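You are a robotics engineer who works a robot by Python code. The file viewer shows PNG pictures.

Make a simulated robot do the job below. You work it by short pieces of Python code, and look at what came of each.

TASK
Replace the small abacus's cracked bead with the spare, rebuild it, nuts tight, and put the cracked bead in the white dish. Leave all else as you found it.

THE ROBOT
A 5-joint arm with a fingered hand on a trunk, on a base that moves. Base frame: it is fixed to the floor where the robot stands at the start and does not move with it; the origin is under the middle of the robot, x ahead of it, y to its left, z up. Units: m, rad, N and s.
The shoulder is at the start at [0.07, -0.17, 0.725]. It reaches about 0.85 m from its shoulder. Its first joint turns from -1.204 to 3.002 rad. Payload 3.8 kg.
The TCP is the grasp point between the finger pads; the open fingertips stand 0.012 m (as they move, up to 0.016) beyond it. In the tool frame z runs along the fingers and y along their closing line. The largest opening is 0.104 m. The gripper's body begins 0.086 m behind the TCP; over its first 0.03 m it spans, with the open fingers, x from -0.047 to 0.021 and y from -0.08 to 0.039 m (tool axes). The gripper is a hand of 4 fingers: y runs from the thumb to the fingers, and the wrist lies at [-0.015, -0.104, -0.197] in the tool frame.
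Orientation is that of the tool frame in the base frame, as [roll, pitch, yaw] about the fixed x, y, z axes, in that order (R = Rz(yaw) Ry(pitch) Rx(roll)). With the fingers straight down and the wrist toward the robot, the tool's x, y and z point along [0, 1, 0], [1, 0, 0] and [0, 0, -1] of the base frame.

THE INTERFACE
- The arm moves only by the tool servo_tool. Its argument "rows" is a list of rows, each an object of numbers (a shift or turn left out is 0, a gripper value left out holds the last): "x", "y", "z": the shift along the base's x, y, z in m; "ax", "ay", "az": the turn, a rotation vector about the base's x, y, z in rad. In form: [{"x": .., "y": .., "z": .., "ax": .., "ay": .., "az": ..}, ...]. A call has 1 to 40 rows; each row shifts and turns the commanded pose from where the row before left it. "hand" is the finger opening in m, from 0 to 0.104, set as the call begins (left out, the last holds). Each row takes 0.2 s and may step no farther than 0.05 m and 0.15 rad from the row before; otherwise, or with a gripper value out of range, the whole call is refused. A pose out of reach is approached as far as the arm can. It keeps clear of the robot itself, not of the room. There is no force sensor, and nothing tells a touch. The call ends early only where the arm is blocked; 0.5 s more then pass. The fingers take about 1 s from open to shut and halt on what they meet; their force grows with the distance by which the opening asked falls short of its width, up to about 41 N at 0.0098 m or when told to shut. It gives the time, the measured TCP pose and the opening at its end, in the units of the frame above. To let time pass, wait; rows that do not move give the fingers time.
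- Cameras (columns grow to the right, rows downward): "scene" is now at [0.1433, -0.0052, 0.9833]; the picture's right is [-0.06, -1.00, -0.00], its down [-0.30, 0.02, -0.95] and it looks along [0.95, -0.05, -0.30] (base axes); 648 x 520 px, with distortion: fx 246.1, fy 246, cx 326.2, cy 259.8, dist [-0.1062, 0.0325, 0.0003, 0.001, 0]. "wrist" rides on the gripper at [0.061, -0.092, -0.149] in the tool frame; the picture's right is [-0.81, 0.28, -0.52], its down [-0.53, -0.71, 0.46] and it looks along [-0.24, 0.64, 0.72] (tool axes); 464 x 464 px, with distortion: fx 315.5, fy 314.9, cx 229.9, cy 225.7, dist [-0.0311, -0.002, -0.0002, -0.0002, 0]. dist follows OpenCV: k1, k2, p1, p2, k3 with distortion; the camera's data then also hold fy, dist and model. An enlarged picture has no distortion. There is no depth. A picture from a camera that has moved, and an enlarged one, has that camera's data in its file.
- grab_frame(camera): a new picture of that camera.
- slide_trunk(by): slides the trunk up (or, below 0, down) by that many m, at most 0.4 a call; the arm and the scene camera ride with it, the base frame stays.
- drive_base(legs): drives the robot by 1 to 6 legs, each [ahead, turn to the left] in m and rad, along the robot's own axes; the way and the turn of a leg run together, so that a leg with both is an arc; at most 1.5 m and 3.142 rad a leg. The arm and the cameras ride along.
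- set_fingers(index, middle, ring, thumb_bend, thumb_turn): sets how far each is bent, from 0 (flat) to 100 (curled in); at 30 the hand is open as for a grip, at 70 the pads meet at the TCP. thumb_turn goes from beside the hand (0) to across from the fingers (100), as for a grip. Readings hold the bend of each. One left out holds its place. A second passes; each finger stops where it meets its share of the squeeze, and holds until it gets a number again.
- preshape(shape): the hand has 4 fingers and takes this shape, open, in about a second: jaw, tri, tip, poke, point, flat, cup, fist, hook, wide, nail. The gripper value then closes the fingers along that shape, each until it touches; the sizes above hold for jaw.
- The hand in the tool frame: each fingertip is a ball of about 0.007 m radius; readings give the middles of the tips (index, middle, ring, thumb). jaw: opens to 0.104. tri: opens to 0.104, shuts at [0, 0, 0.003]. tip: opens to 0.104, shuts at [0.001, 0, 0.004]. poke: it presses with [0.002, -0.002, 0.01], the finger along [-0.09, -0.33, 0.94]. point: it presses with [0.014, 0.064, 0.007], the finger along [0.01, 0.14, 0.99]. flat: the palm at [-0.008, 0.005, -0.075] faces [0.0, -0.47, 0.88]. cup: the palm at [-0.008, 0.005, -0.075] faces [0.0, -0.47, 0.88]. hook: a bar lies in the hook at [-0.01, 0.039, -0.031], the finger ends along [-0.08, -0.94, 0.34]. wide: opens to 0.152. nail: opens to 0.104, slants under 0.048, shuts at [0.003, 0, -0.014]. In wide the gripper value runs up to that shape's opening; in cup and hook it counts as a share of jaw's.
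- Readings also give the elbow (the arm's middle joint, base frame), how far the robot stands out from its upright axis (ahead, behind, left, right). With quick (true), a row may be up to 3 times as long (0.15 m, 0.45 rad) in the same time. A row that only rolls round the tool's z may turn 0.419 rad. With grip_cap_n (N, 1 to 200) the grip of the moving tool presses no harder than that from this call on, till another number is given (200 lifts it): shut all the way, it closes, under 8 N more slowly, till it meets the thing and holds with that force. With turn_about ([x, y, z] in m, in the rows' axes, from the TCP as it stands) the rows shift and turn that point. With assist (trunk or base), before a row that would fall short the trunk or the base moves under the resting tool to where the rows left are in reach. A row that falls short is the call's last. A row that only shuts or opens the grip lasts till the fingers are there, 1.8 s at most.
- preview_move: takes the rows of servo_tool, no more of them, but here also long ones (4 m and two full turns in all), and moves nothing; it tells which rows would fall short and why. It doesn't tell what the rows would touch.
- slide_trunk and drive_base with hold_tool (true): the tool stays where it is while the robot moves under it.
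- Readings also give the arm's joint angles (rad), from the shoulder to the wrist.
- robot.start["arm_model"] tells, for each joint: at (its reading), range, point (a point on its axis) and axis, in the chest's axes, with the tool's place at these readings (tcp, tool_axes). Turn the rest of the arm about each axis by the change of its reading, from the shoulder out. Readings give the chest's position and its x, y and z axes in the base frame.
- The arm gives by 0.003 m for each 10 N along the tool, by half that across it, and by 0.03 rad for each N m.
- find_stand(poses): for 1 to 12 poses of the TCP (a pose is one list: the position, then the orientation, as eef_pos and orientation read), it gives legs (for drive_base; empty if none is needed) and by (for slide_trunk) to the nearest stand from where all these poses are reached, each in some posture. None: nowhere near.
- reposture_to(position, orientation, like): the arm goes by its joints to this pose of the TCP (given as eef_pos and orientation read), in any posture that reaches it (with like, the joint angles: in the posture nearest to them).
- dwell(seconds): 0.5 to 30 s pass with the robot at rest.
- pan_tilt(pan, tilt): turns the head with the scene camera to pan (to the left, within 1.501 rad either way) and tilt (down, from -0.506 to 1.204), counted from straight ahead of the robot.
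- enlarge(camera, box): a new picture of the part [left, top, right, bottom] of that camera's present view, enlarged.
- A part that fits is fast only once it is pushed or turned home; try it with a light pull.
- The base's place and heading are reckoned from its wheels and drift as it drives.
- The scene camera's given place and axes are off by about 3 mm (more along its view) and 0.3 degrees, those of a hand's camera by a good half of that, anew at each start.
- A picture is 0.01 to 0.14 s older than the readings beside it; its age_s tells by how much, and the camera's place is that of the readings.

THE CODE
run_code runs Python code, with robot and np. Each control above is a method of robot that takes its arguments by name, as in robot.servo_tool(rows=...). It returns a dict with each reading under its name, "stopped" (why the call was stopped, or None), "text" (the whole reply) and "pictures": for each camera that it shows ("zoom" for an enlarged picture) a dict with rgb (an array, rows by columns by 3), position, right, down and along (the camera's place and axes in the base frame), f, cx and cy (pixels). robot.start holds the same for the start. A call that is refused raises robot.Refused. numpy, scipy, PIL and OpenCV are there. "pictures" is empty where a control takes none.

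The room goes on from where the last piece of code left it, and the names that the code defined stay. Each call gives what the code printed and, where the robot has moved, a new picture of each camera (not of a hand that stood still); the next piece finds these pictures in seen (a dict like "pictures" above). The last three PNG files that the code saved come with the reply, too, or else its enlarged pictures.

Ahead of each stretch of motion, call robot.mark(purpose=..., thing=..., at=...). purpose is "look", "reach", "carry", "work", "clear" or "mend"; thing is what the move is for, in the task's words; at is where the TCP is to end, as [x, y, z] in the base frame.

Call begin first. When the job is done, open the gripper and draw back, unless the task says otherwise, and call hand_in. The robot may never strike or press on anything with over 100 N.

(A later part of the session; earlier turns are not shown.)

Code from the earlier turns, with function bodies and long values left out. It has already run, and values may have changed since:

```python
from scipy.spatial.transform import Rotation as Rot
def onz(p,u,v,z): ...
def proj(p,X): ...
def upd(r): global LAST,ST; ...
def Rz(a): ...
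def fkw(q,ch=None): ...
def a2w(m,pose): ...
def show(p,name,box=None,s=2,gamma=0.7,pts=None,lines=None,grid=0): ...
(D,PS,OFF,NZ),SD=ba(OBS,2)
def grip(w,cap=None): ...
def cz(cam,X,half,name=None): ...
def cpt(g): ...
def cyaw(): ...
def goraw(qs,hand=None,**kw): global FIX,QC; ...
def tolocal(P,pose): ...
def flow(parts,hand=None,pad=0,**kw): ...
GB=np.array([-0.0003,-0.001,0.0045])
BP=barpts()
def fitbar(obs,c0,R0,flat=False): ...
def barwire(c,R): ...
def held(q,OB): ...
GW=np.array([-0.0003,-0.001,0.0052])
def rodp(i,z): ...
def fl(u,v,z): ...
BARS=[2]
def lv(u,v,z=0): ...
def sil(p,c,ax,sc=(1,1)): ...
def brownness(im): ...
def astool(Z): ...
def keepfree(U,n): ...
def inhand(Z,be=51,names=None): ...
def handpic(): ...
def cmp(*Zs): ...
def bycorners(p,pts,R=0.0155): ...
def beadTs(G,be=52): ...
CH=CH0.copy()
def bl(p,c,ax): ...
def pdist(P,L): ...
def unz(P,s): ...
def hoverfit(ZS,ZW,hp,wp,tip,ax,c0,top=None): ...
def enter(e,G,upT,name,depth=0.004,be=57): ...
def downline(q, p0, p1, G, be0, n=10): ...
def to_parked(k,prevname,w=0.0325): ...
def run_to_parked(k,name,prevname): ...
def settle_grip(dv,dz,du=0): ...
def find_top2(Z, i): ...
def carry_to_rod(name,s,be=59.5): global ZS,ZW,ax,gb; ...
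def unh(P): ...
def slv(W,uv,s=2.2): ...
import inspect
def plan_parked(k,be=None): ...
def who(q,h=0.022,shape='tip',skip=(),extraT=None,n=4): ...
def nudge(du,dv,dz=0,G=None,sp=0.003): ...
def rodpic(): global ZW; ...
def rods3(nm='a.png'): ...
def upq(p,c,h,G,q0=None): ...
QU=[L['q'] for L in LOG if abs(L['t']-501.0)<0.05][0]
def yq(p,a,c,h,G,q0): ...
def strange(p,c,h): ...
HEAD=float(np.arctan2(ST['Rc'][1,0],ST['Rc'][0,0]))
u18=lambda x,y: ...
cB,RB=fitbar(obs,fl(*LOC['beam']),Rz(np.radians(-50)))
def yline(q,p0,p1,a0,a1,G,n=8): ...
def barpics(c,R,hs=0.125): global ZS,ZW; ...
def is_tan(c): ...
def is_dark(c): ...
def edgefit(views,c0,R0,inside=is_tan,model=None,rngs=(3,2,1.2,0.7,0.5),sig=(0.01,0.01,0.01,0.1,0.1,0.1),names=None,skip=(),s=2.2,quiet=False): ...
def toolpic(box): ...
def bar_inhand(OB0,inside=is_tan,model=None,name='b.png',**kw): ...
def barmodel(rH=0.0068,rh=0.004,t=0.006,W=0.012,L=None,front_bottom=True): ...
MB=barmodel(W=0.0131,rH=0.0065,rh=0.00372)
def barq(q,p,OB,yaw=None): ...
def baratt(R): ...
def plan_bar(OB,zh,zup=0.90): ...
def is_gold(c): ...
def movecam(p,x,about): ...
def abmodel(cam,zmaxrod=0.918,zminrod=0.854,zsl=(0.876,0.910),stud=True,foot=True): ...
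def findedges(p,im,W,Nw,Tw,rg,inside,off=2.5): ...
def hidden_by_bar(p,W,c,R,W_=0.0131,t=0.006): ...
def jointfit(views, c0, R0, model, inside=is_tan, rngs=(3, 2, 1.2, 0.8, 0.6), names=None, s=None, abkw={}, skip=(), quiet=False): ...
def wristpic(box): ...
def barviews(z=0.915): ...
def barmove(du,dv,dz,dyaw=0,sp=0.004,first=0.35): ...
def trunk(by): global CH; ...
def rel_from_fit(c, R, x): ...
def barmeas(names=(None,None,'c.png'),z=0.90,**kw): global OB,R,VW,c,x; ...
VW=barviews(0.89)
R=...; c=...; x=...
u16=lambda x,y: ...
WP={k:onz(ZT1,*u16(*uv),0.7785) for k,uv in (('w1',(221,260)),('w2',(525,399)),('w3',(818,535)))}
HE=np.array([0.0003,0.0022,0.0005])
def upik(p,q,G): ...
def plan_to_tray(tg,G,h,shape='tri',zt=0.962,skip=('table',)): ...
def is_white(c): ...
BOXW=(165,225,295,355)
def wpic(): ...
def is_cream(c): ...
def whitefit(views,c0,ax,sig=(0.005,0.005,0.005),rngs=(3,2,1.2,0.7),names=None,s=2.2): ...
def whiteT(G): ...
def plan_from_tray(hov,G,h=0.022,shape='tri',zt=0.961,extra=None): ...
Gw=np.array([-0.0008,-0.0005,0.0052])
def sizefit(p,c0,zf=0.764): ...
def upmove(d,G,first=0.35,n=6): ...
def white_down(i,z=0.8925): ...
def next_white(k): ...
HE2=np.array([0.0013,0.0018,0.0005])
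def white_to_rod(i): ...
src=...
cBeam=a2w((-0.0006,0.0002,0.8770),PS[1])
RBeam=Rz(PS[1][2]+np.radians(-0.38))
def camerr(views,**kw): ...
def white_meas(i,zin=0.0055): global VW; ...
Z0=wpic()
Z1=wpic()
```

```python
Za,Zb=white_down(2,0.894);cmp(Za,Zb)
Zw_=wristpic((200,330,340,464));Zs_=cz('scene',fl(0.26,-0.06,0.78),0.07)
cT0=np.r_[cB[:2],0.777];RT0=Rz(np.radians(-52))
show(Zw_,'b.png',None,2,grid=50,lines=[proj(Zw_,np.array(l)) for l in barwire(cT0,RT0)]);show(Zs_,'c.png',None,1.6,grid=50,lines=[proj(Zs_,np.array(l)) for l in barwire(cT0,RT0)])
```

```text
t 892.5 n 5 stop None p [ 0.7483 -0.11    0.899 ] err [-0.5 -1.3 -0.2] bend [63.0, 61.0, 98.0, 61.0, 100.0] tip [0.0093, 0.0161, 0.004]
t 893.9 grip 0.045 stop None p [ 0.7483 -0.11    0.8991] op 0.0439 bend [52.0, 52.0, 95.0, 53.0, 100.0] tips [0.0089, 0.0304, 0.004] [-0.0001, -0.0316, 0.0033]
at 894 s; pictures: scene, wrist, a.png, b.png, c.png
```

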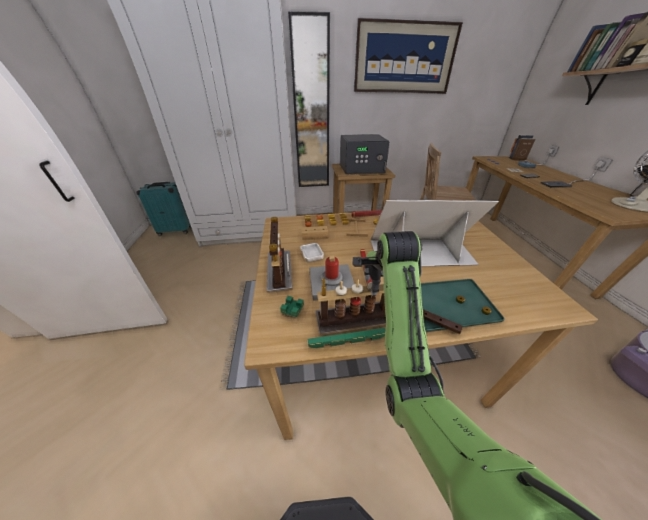

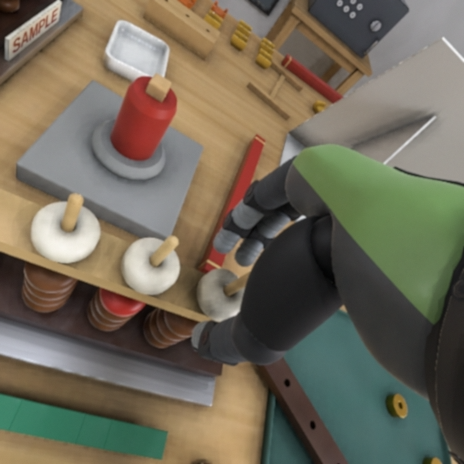

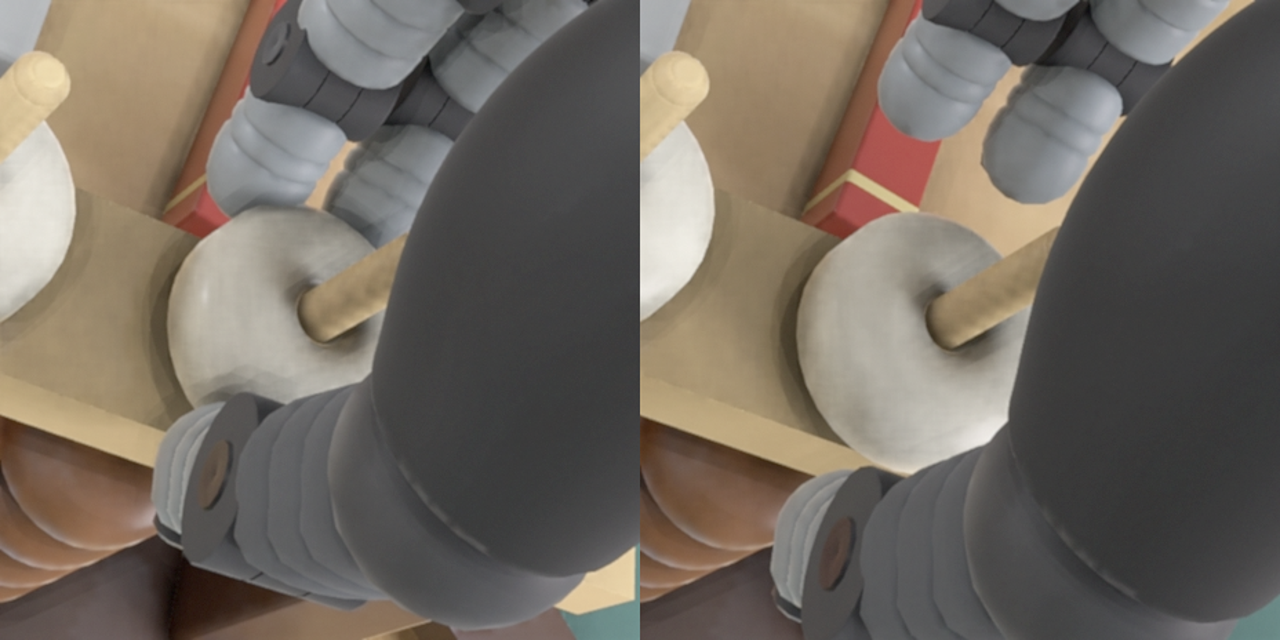

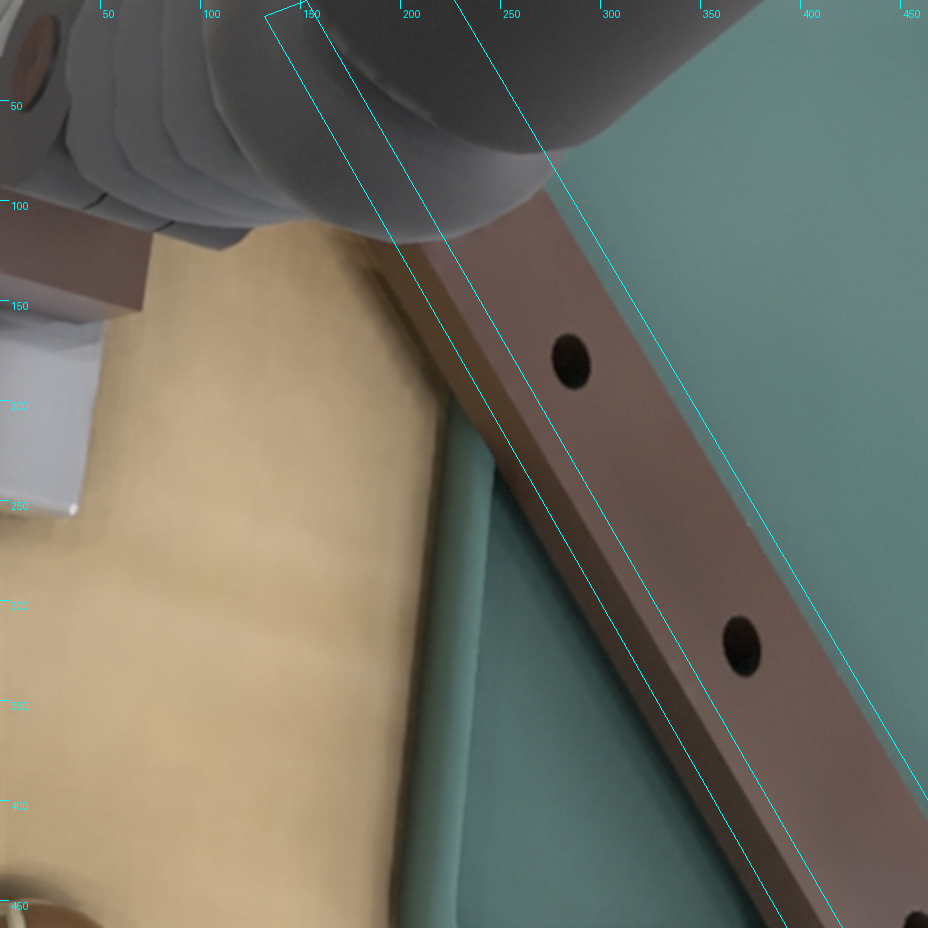

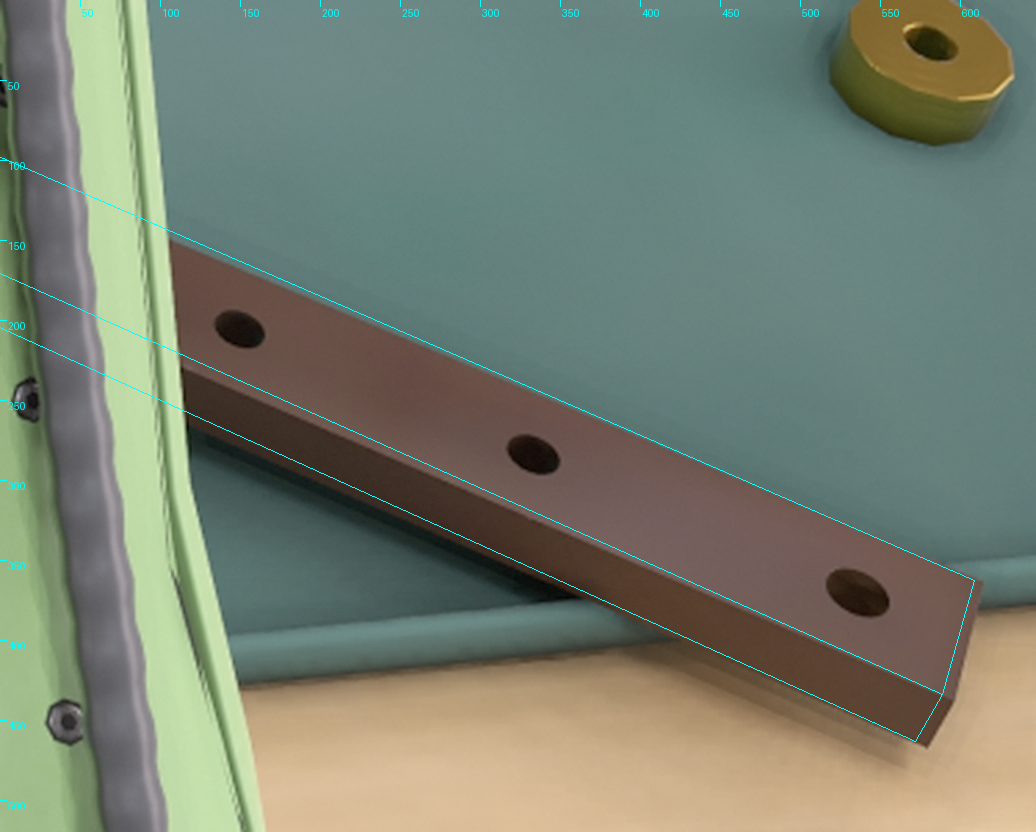

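```python
cT1,RT1=fitbar([(Zs_,1.6,dict(H2=(240,329),H3=(533,454),HR=(858,592),BR=(983,582),FR=(952,700),FRb=(927,747)))],cT0,RT0,flat=0.777)
for nm,w_ in (('HR',63),('H3',53)):
    X=cT1+RT1@BP[nm];print(nm,w_/1.6/Zs_['f']*((X-Zs_['position'])@Zs_['along'])*1000)
WP['nutR2']=onz(Zs_,*u16(931,42),0.776);print(WP['nutR'],WP['nutR2'])
yb=np.degrees(np.arctan2(RT1[1,0],RT1[0,0]));tg=np.r_[cT1[:2],0.7765]-HE*[1,1,2]
print(yb,upq(tg,CH,HEAD,GB,QU)[2],upq(a2w((0,0,0.93),PS[1]),CH,HEAD,GB,QU)[2])
q1=upmove([0,0,0.02],GW,n=3);Q0=QC.copy();QC=q1[-1];BARS[0]=0
try: qs=plan_to_tray(tg+[0,0,0.012],GB,0.029)
finally: QC=Q0
q3=yline(qs[-1],tg+[0,0,0.012],tg,np.degrees(np.arctan2(*fkw(qs[-1])[1][1::-1,1])),-51.5,GB,3);print(fkw(q3[-1])[1][:,2],who(q3[-1],0.029,'tri'))
```

```text
bar c [ 0.6834 -0.2763  0.777 ] rpy deg [ -0.    -0.   -51.04] res [-0.  -0.1 -0.   0.  -0.3  0.1 -0.   0.3  0.3 -0.2  0.  -0.1  0.  -0.  -0. ]
HR 9.698312998484296
H3 8.400921974747122
[ 0.706  -0.4366  0.776 ] [ 0.7062 -0.4367  0.776 ]
-51.04239083662385 -50.18880363820201 -8.645139213547559
[(12.3, 'curl', 'postR', 0), (17.6, 'thumb', 'rod3', 0), (20.3, 'thumb', 'white3', 0), (26.4, 'thumb', 'rim', 47)] 0.098
[ 0.0118  0.0094 -0.9999] [(7.4, 'middle', 'table'), (8.1, 'index', 'table'), (9.8, 'thumb', 'table'), (20.9, 'thumb', 'rim')]
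at 894 s; pictures: none, as the robot has not moved
```

```python
q3=yline(qs[-1],tg+[0,0,0.012],tg,np.degrees(np.arctan2(*fkw(qs[-1])[1][1::-1,1])),-51.1,GB,3)
robot.mark(purpose='reach',thing='top bar',at=[float(v) for v in fkw(q3[-1])[0]])
flow([(q1,0.016),(qs[:44],0.034),(qs[44:]+q3,0.009)],grip_cap_n=3)
MT=barmodel(W=0.0131,rH=0.0045,rh=0.00372)
P_,R_=fkw(QC);OB=dict(c=R_.T@(cT1-P_-HE),R=R_.T@RT1)
OB=bar_inhand(OB,inside=is_dark,model=MT,rngs=(4,3,2,1.2,0.7,0.5))
```

```text
t 897.6 n 16 stop None p [ 0.6842 -0.2793  0.7802] err [ 0.3 -0.2  0.2] bend [52.0, 52.0, 95.0, 53.0, 100.0] tip [0.0089, 0.0304, 0.004]
n {'H1': (24, -0.04), 'H2': (24, -0.06), 'HL': (22, -0.09), 'HR': (18, -0.19), 'back': (42, 0.05), 'bottom': (21, 0.27), 'endL': (10, -0.03), 'endR': (10, -0.05), 'front': (48, -0.03)} rms 0.16
in hand c mm [-1.7 -1.2  4. ] rot deg (about length, closing line, vertical) [ 0.75 -0.32  0.03]
at 898 s; pictures: scene, wrist, b.png
```

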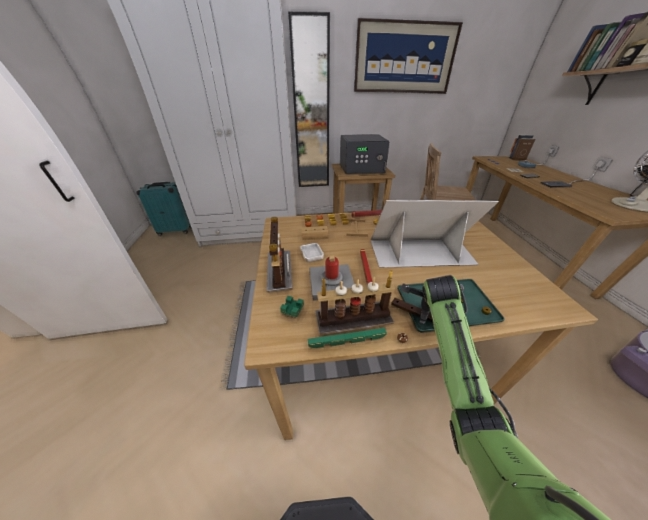

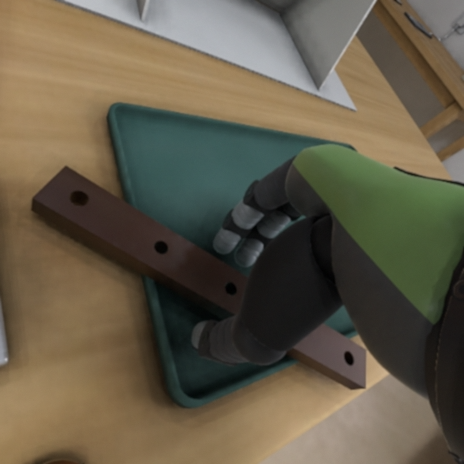

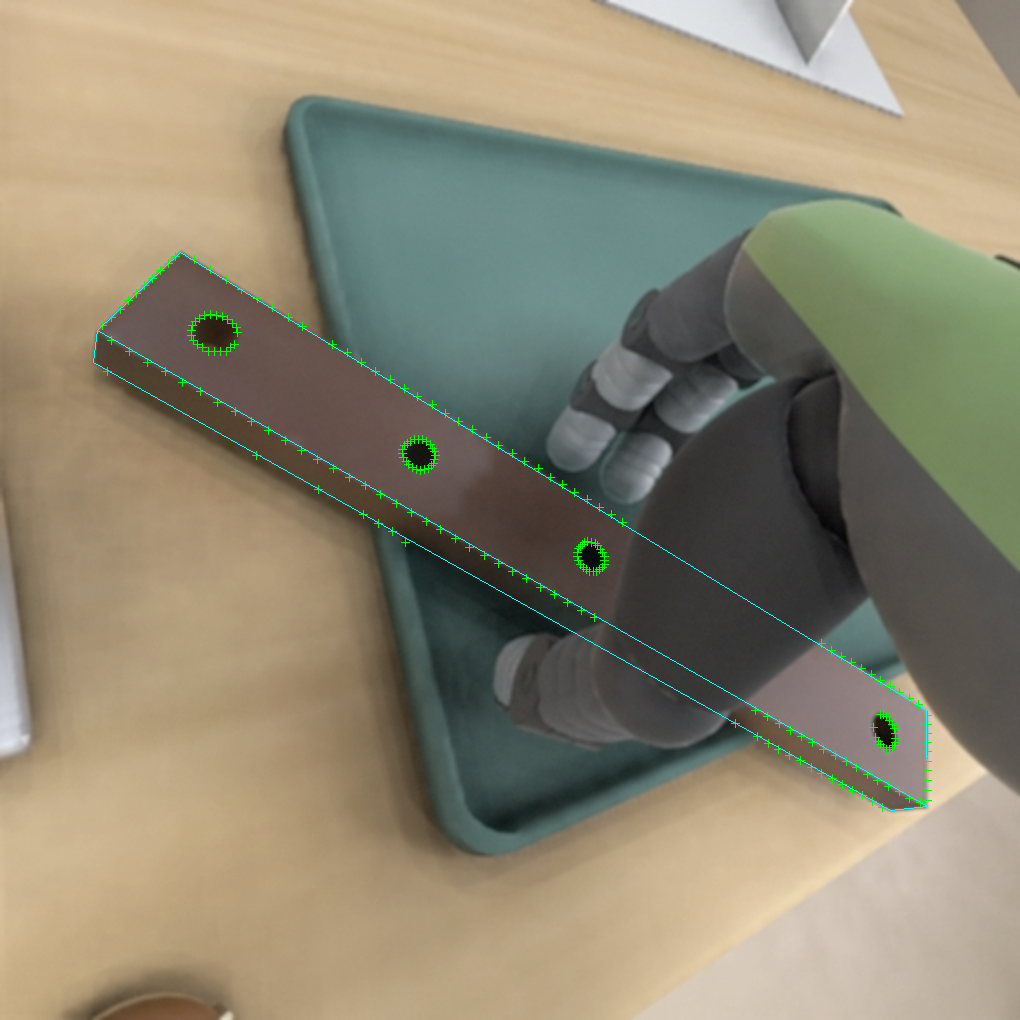

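```python
MT=barmodel(W=0.0131,rH=0.00435,rh=0.00368)
p0=cpt(GB);d=fkw(QC)[1]@np.array([-0.0016,0,0.0])
flow([(yline(QC,p0,p0+d,cyaw(),cyaw(),GB,2),0.003)])
grip(0,3)
p0=cpt(GB);qs=yline(QC,p0,p0+[0,0,0.035],cyaw(),cyaw(),GB,4)
robot.mark(purpose='carry',thing='top bar',at=[float(v) for v in a2w((0,0,0.926),PS[1])])
flow([(qs,0.008)]);print(LAST['fingertips'],LAST['opening'])
OB=bar_inhand(dict(c=OB['c']+[0.0014,0,0],R=OB['R']),inside=is_dark,model=MT,rngs=(5,4,3,2,1.2,0.7,0.5))
```

```text
t 898.0 n 1 stop None p [ 0.6817 -0.28    0.7787] err [-1.   0.1 -1.3] bend [52.0, 52.0, 95.0, 53.0, 100.0] tip [0.0089, 0.0304, 0.004]
t 899.5 grip 0 stop None p [ 0.6817 -0.2799  0.7789] op 0.0223 bend [62.0, 62.0, 96.0, 61.0, 100.0] tips [0.0089, 0.0177, 0.0044] [0.0003, -0.0211, 0.0028]
t 900.9 n 5 stop None p [ 0.6822 -0.2804  0.8139] err [-0.5 -0.3 -1.1] bend [62.0, 62.0, 98.0, 61.0, 100.0] tip [0.0089, 0.0177, 0.0044]
[[0.0089, 0.0177, 0.0044], [-0.0088, 0.0175, 0.0035], [-0.0246, -0.006, -0.0607], [0.0003, -0.0211, 0.0028]] 0.022
n {'H1': (24, -0.01), 'H2': (24, 0.04), 'HL': (22, 0.03), 'HR': (13, -0.08), 'back': (40, 0.12), 'bottom': (41, 0.34), 'endL': (10, -0.01), 'endR': (8, -0.0), 'front': (44, -0.01)} rms 0.19
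in hand c mm [-0.1 -0.6  4.1] rot deg (about length, closing line, vertical) [1.02 1.94 0.5 ]
at 901 s; pictures: scene, wrist, b.png
```

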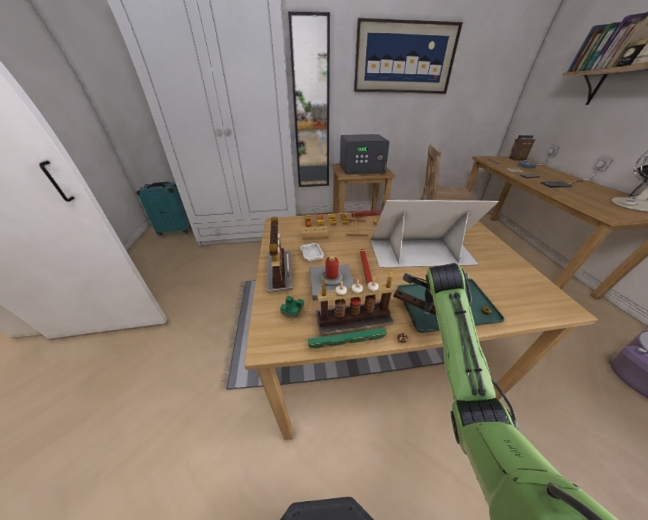

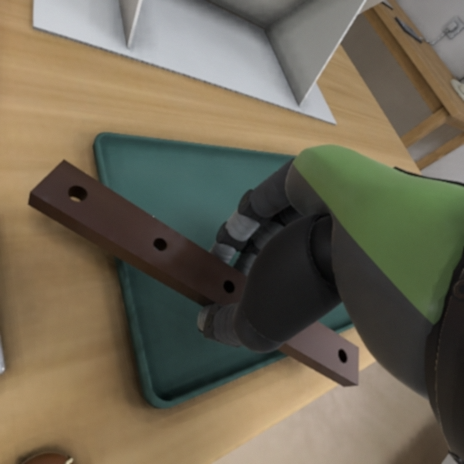

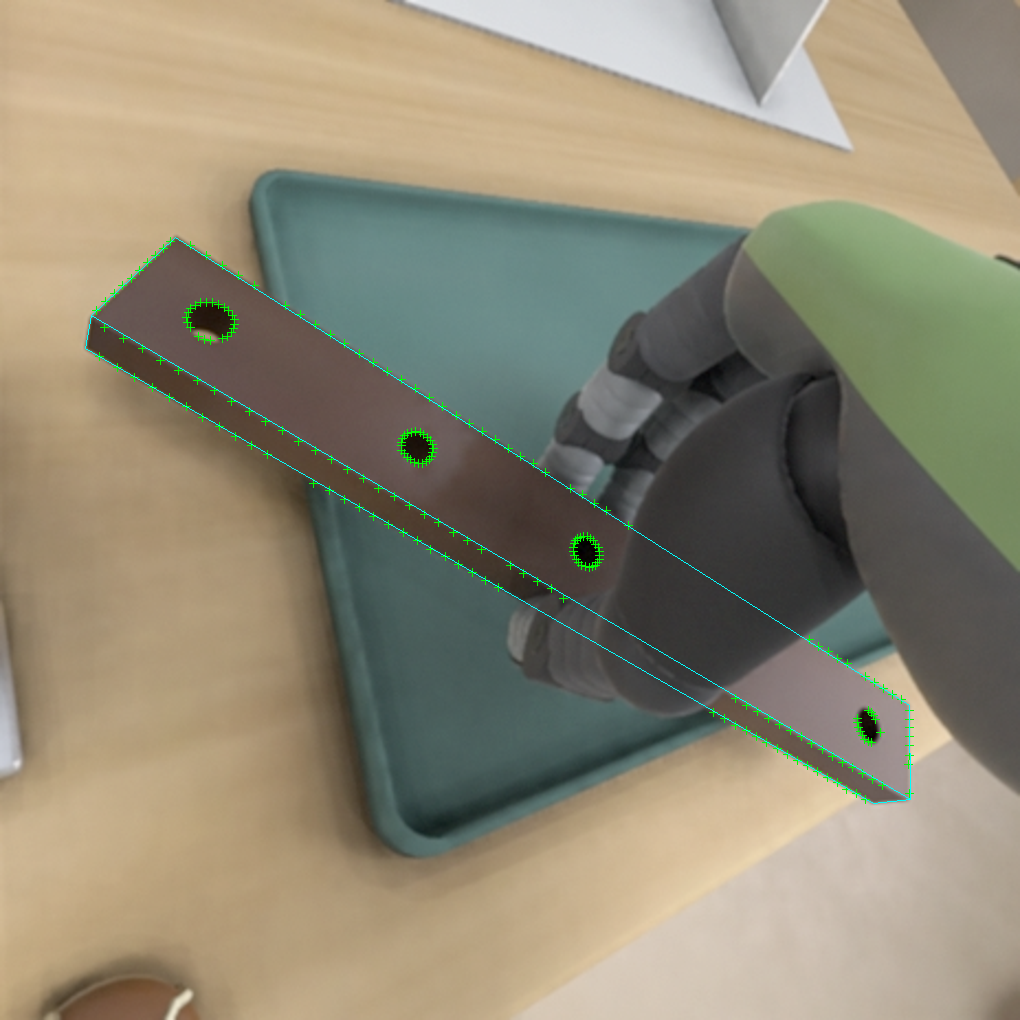

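```python
qs=plan_bar(OB,0.9580)
flow([(qs[:34],0.026),(qs[34:],0.007)]);print(LAST['fingertips'],LAST['opening'])
OB=bar_inhand(OB,inside=is_dark,model=MT,rngs=(5,4,3,2,1.2,0.7,0.5),name=None)
def barmeas(names=(None,None,'c.png'),z=0.92,rngs=(4,3,2,1.2,0.8,0.6),c0=None):
    global VW,c,R,x,OB
    VW=barviews(z);c_,R_=held(QC,OB) if c0 is None else c0
    c,R,x=jointfit(VW,c_,R_,MT,inside=is_dark,quiet=True,rngs=rngs,names=list(names),abkw=dict(zminrod=0.902,zsl=(0.886,0.911),foot='beam'));OB=rel_from_fit(c,R,x);print('hand error',(x[:3]*1000).round(1),np.degrees(x[3:6]).round(2))
src=inspect.getsource(abmodel).replace("c=a2w((sg*D['Ls'],0,0.871),PS[1])","c=a2w((sg*D['Ls'],0,0.883 if foot=='beam' else 0.871),PS[1])");exec(src)
barmeas(names=('a.png','b.png','c.png'))
```

```text
hover att [ 1.55 -0.    0.  ] [ 0.8185 -0.0432  1.7532 -1.9091 -0.0584]
[(8.2, 'postR', 39), (13.2, 'postL', 39), (28.0, 'rod3', 39), (29.2, 'rod2', 39)] [(17.3, 'middle', 'postR', 28), (32.1, 'thumb', 'rod2', 39), (35.4, 'middle', 'rod3', 32)] 0.038
t 905.1 n 19 stop None p [ 0.7533 -0.0627  0.9605] err [-0.9  0.3 -1.6] bend [63.0, 62.0, 98.0, 61.0, 100.0] tip [0.0089, 0.0177, 0.0044]
[[0.0089, 0.0177, 0.0044], [-0.0088, 0.0175, 0.0035], [-0.0246, -0.006, -0.0607], [0.0003, -0.0211, 0.0028]] 0.0216
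n {'H1': (23, 0.01), 'H2': (24, -0.01), 'HL': (21, -0.01), 'HR': (23, -0.19), 'back': (43, 0.14), 'bottom': (42, 0.38), 'endL': (9, -0.01), 'endR': (10, -0.04), 'front': (28, -0.06)} rms 0.22
in hand c mm [ 0.2 -0.7  4.3] rot deg (about length, closing line, vertical) [ 1.23  2.14 -0.09]
underside holes du [-2.41 -2.43 -2.45 -2.46 -2.48] dv [ 0.8   0.08 -0.62 -1.31 -2.04] z [0.9555 0.9535 0.9514] att [ 1.27 -0.56 -0.88]
in hand [ 0.  -0.7  4.2] [ 0.72  2.16 -0.08]
hand error [-0.1  1.9  1.6] [-0.55 -0.18 -0.3 ]
at 905 s; pictures: scene, wrist, a.png, b.png, c.png
```

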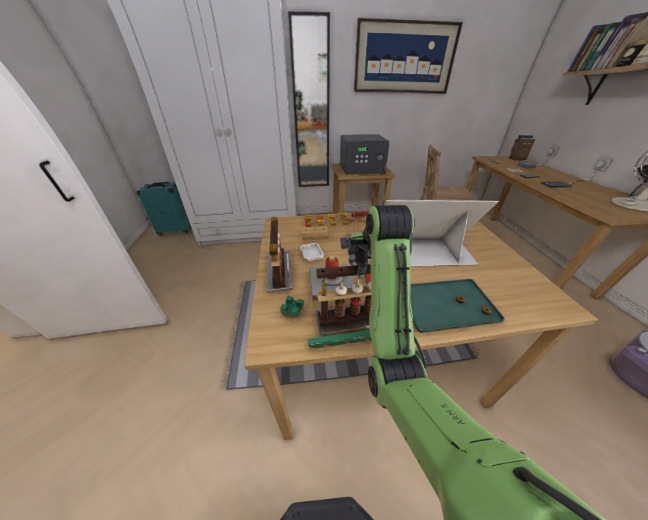

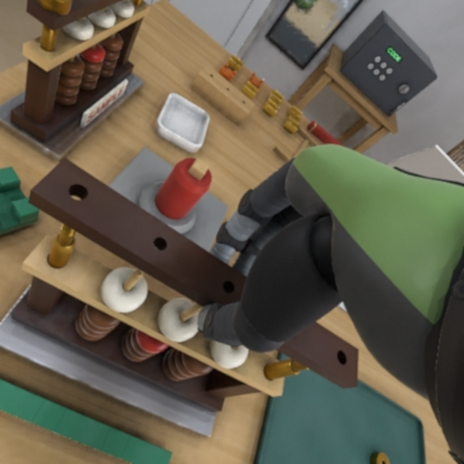

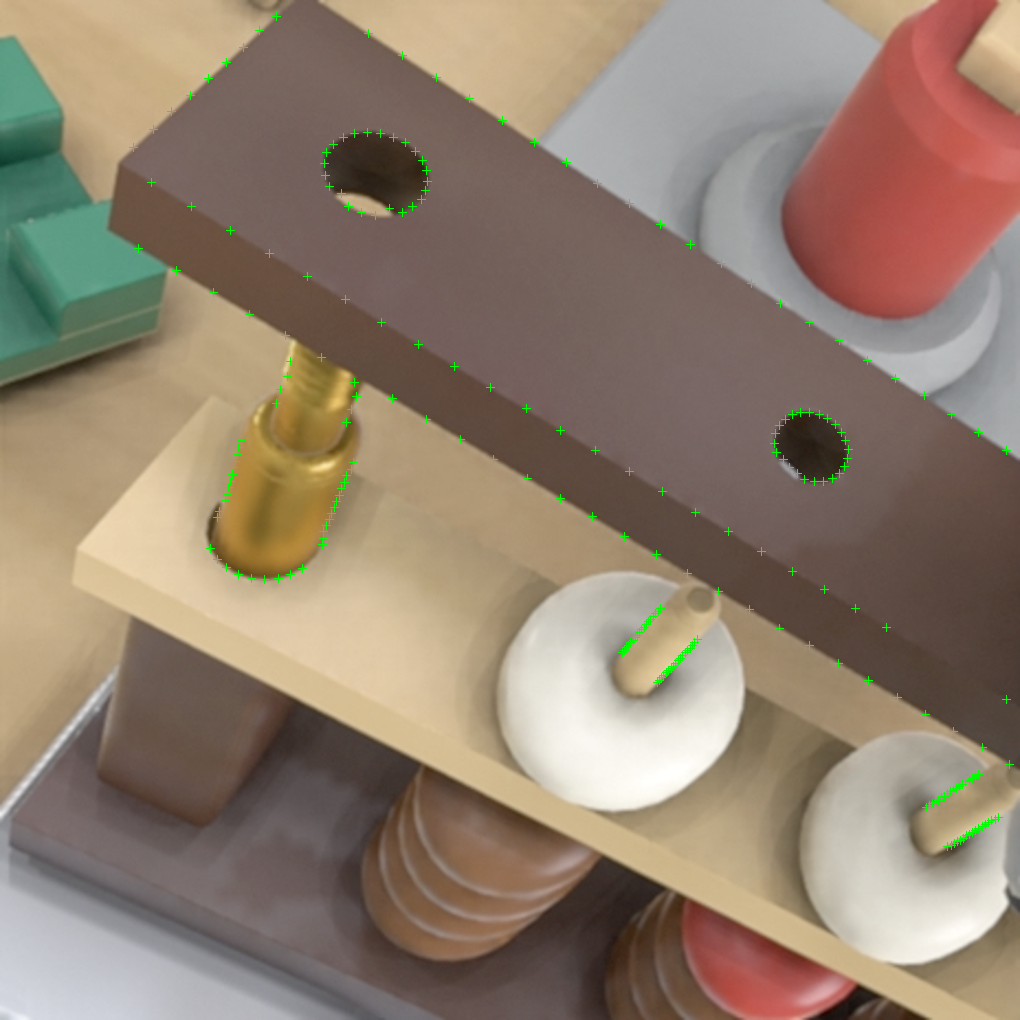

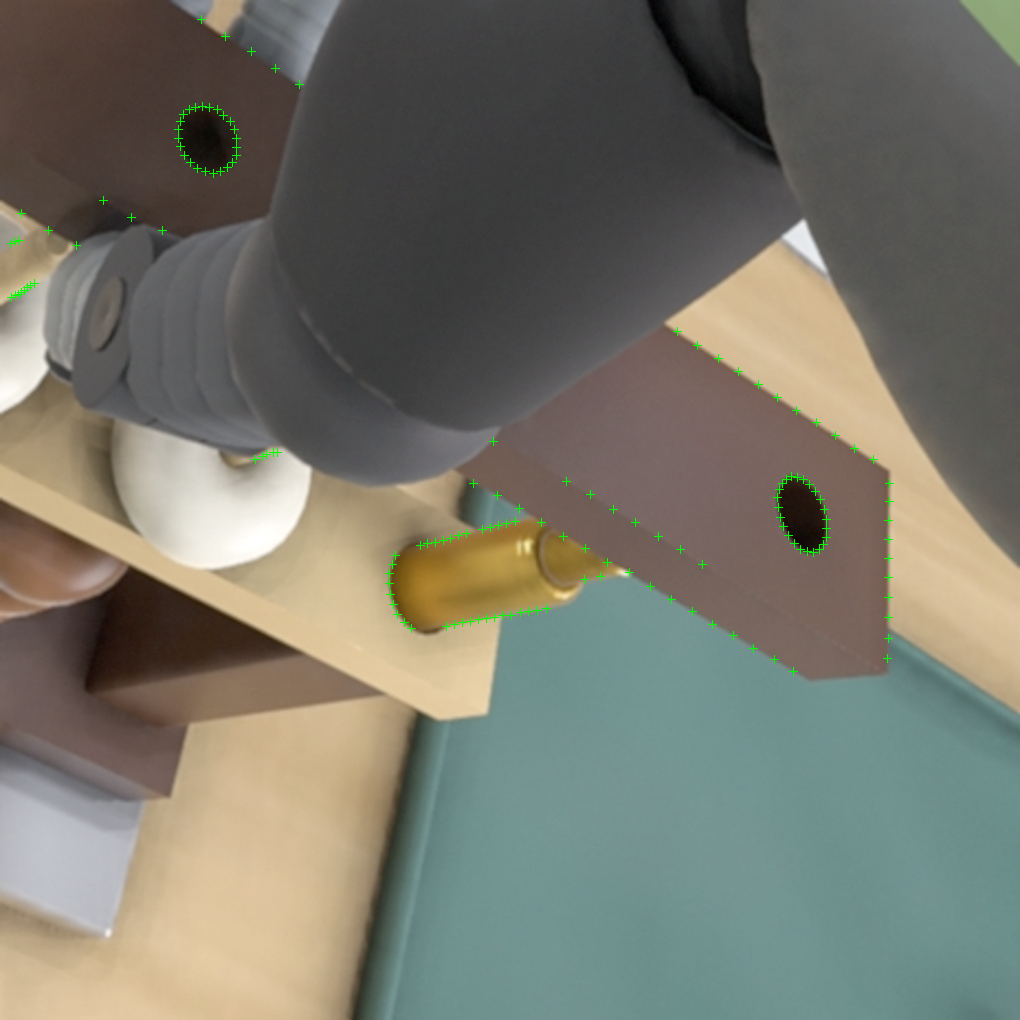

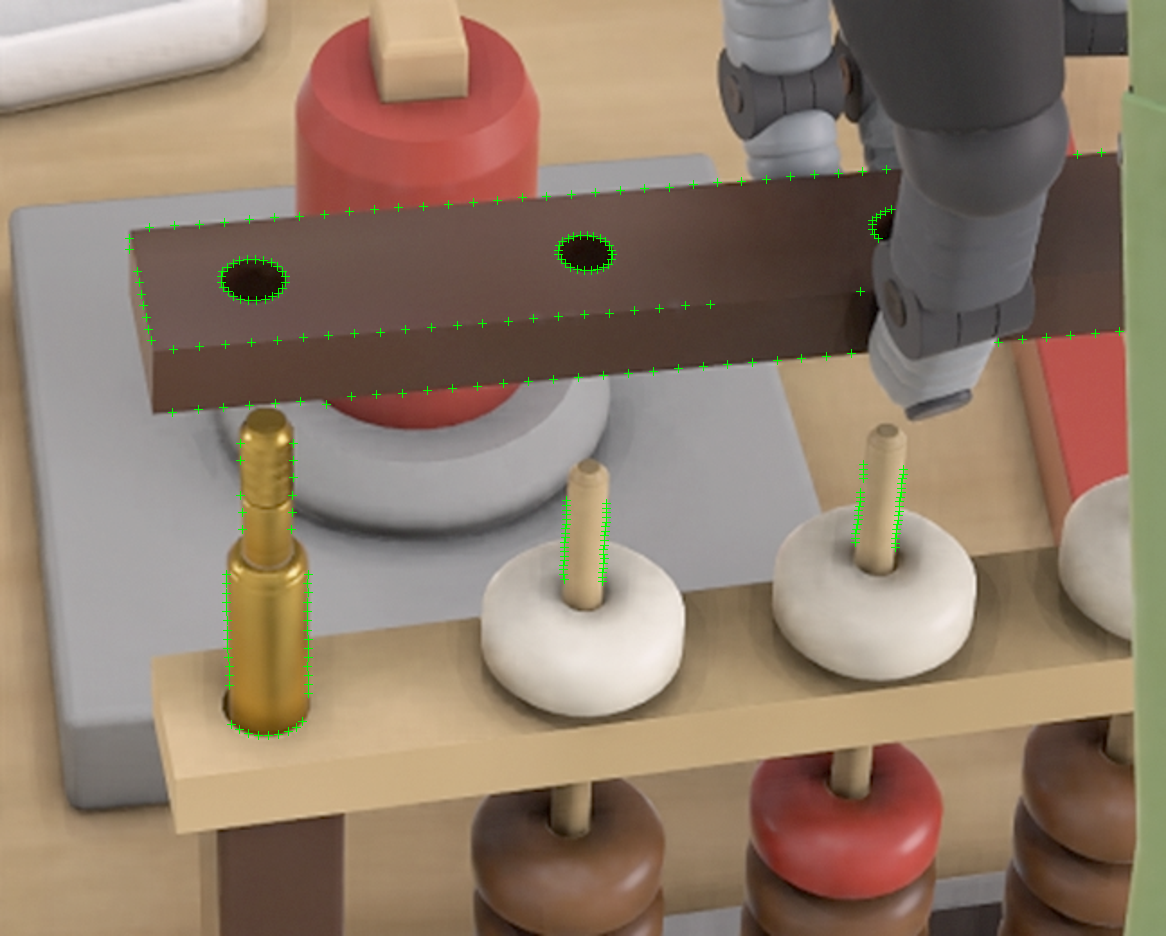

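```python
_abm=abmodel
def abmodel(cam,**kw):
    X,N,T,K=_abm(cam,**kw)
    if kw.get('foot')=='beam':
        XB,NB,TB,KB=MB;m=np.isin(KB,['bottom','endL','endR'])|((KB=='front')&(np.abs(XB[:,1])>0.066))
        X=np.vstack([X,cBeam+XB[m]@RBeam.T]);N=np.vstack([N,NB[m]@RBeam.T]);T=np.vstack([T,TB[m]@RBeam.T]);K=np.r_[K,['rB'+k for k in KB[m]]]
    return X,N,T,K
barmeas(names=(None,None,None))
barmove(2.4,0.6,-8.5,dyaw=0.88,sp=0.003,first=0.6)
barmeas(names=('a.png','b.png','c.png'))
```

```text
underside holes du [-2.15 -2.17 -2.2  -2.22 -2.25] dv [ 0.95  0.15 -0.61 -1.38 -2.18] z [0.9549 0.9522 0.9495] att [ 1.66 -0.59 -0.98]
in hand [ 0.  -0.7  4.2] [ 0.76  2.2  -0.07]
hand error [-0.1  1.9  0.3] [-0.21 -0.3  -0.4 ]
t 906.1 n 4 stop None p [ 0.7536 -0.0655  0.9542] err [-0.9 -0.1  0.6] bend [63.0, 62.0, 98.0, 61.0, 100.0] tip [0.0089, 0.0177, 0.0044]
underside holes du [-0.41 -0.42 -0.43 -0.43 -0.44] dv [ 1.03  0.64  0.26 -0.12 -0.51] z [0.9447 0.9433 0.9419] att [ 0.85 -0.39 -0.48]
in hand [ 0.1 -0.7  4.2] [ 0.66  2.11 -0.34]
hand error [ 0.3  2.6 -0.1] [-0.06 -0.28 -0.51]
at 906 s; pictures: scene, wrist, a.png, b.png, c.png
```

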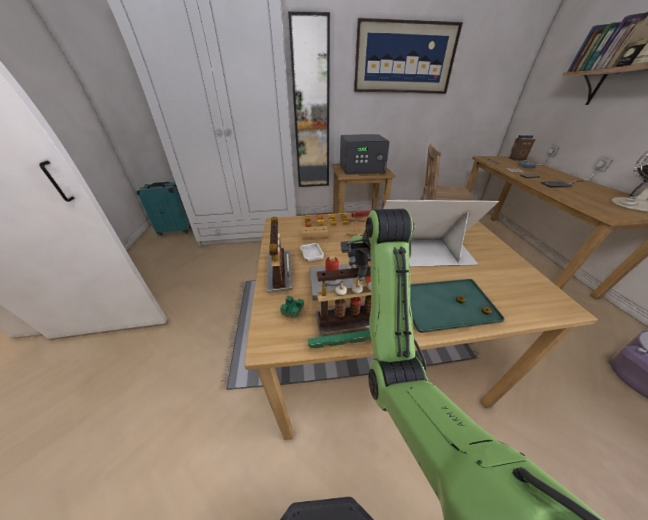

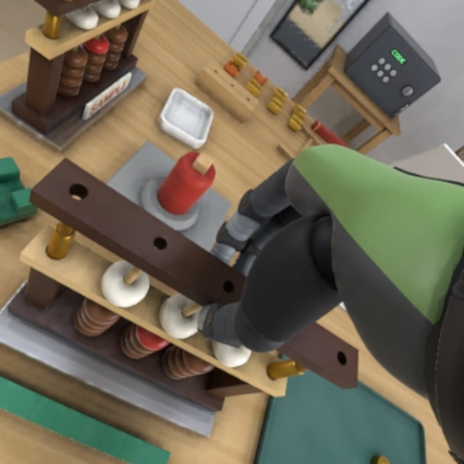

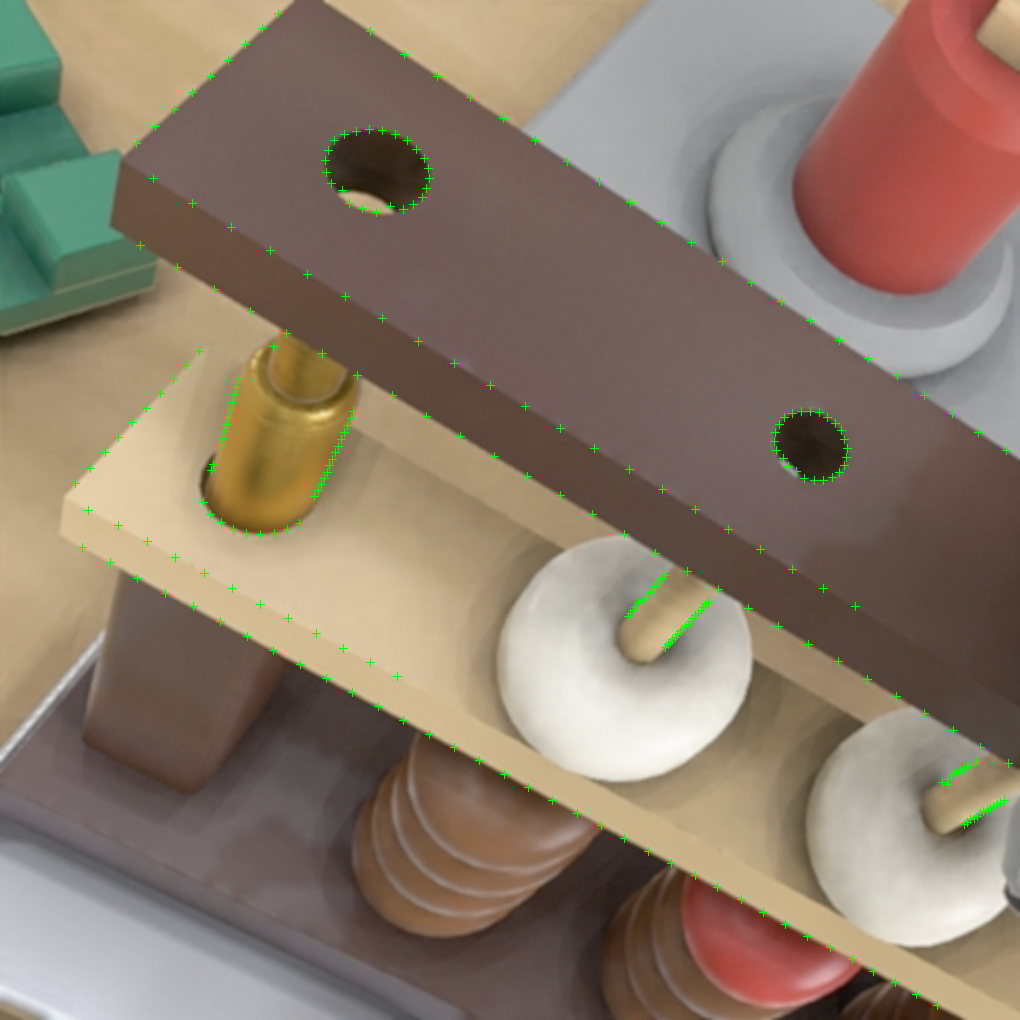

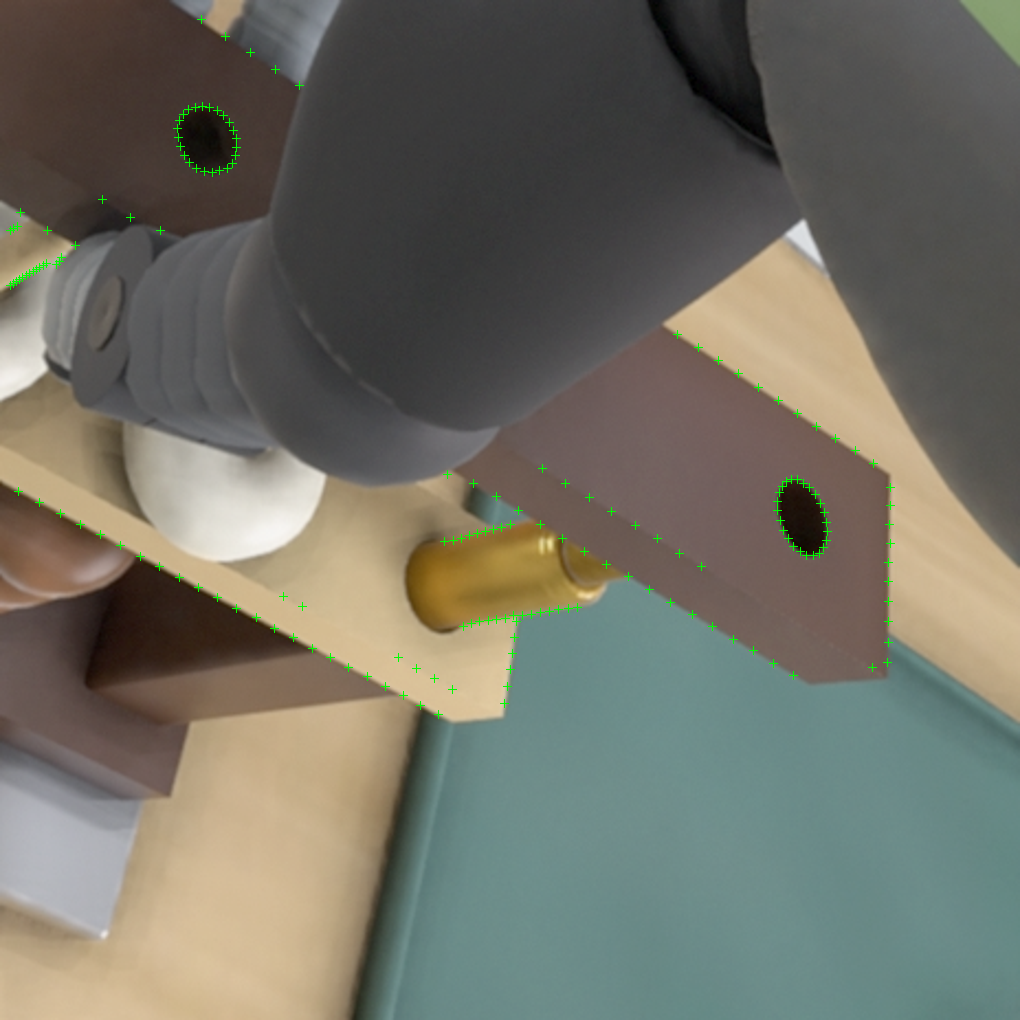

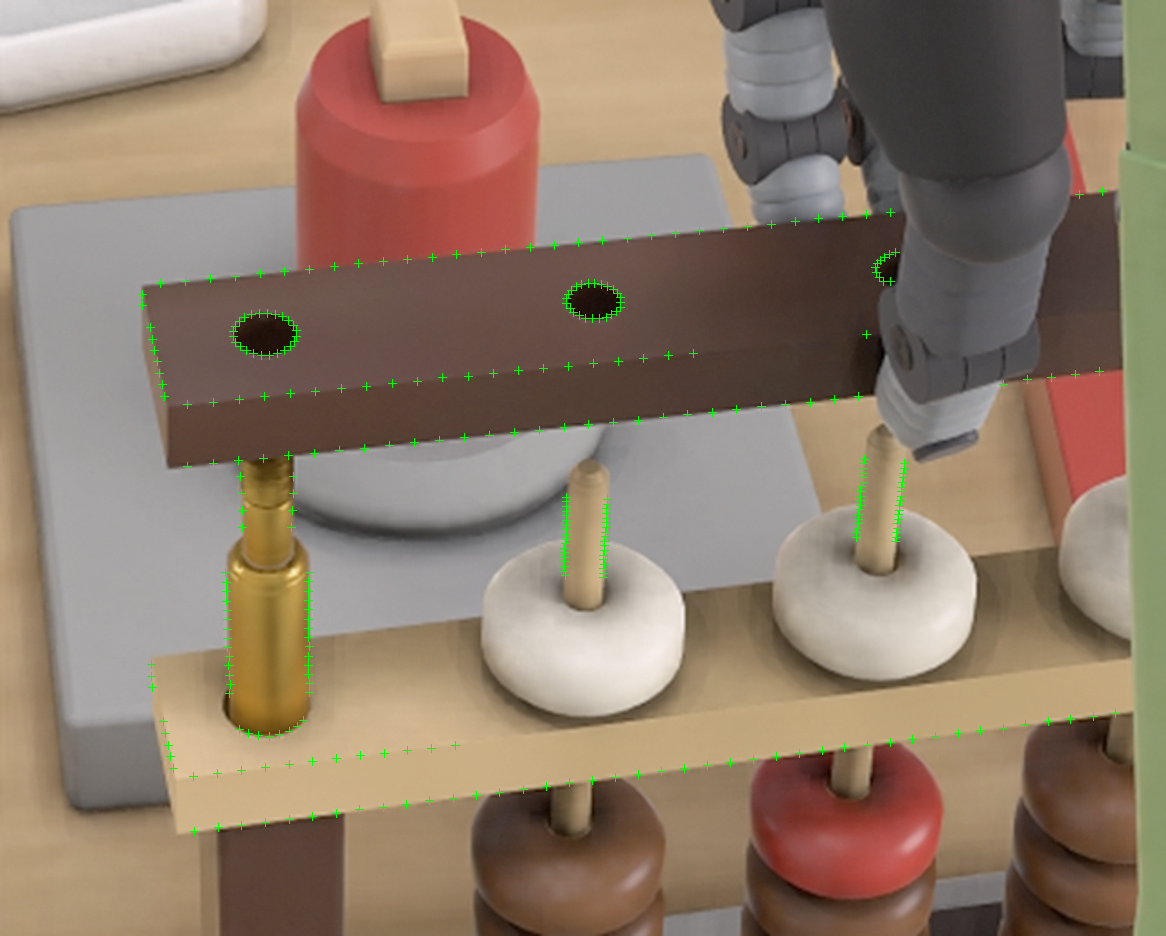

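```python
barmove(0.45,-0.25,-2.0,dyaw=0.55,sp=0.002,first=0.5)
barmeas(names=(None,None,'c.png'))
```

```text
t 907.0 n 3 stop None p [ 0.7558 -0.0659  0.9501] err [ 1.6 -0.2 -1.5] bend [63.0, 62.0, 98.0, 61.0, 100.0] tip [0.0089, 0.0177, 0.0044]
underside holes du [0.75 0.73 0.72 0.7  0.68] dv [-1.8  -0.58  0.59  1.75  2.97] z [0.9425 0.9417 0.941 ] att [ 0.45 -0.14  1.46]
in hand [-0.3 -0.7  4.2] [0.81 2.15 1.05]
hand error [0.8 2.3 0.3] [-0.07 -0.33 -0.52]
at 907 s; pictures: scene, wrist, c.png
```

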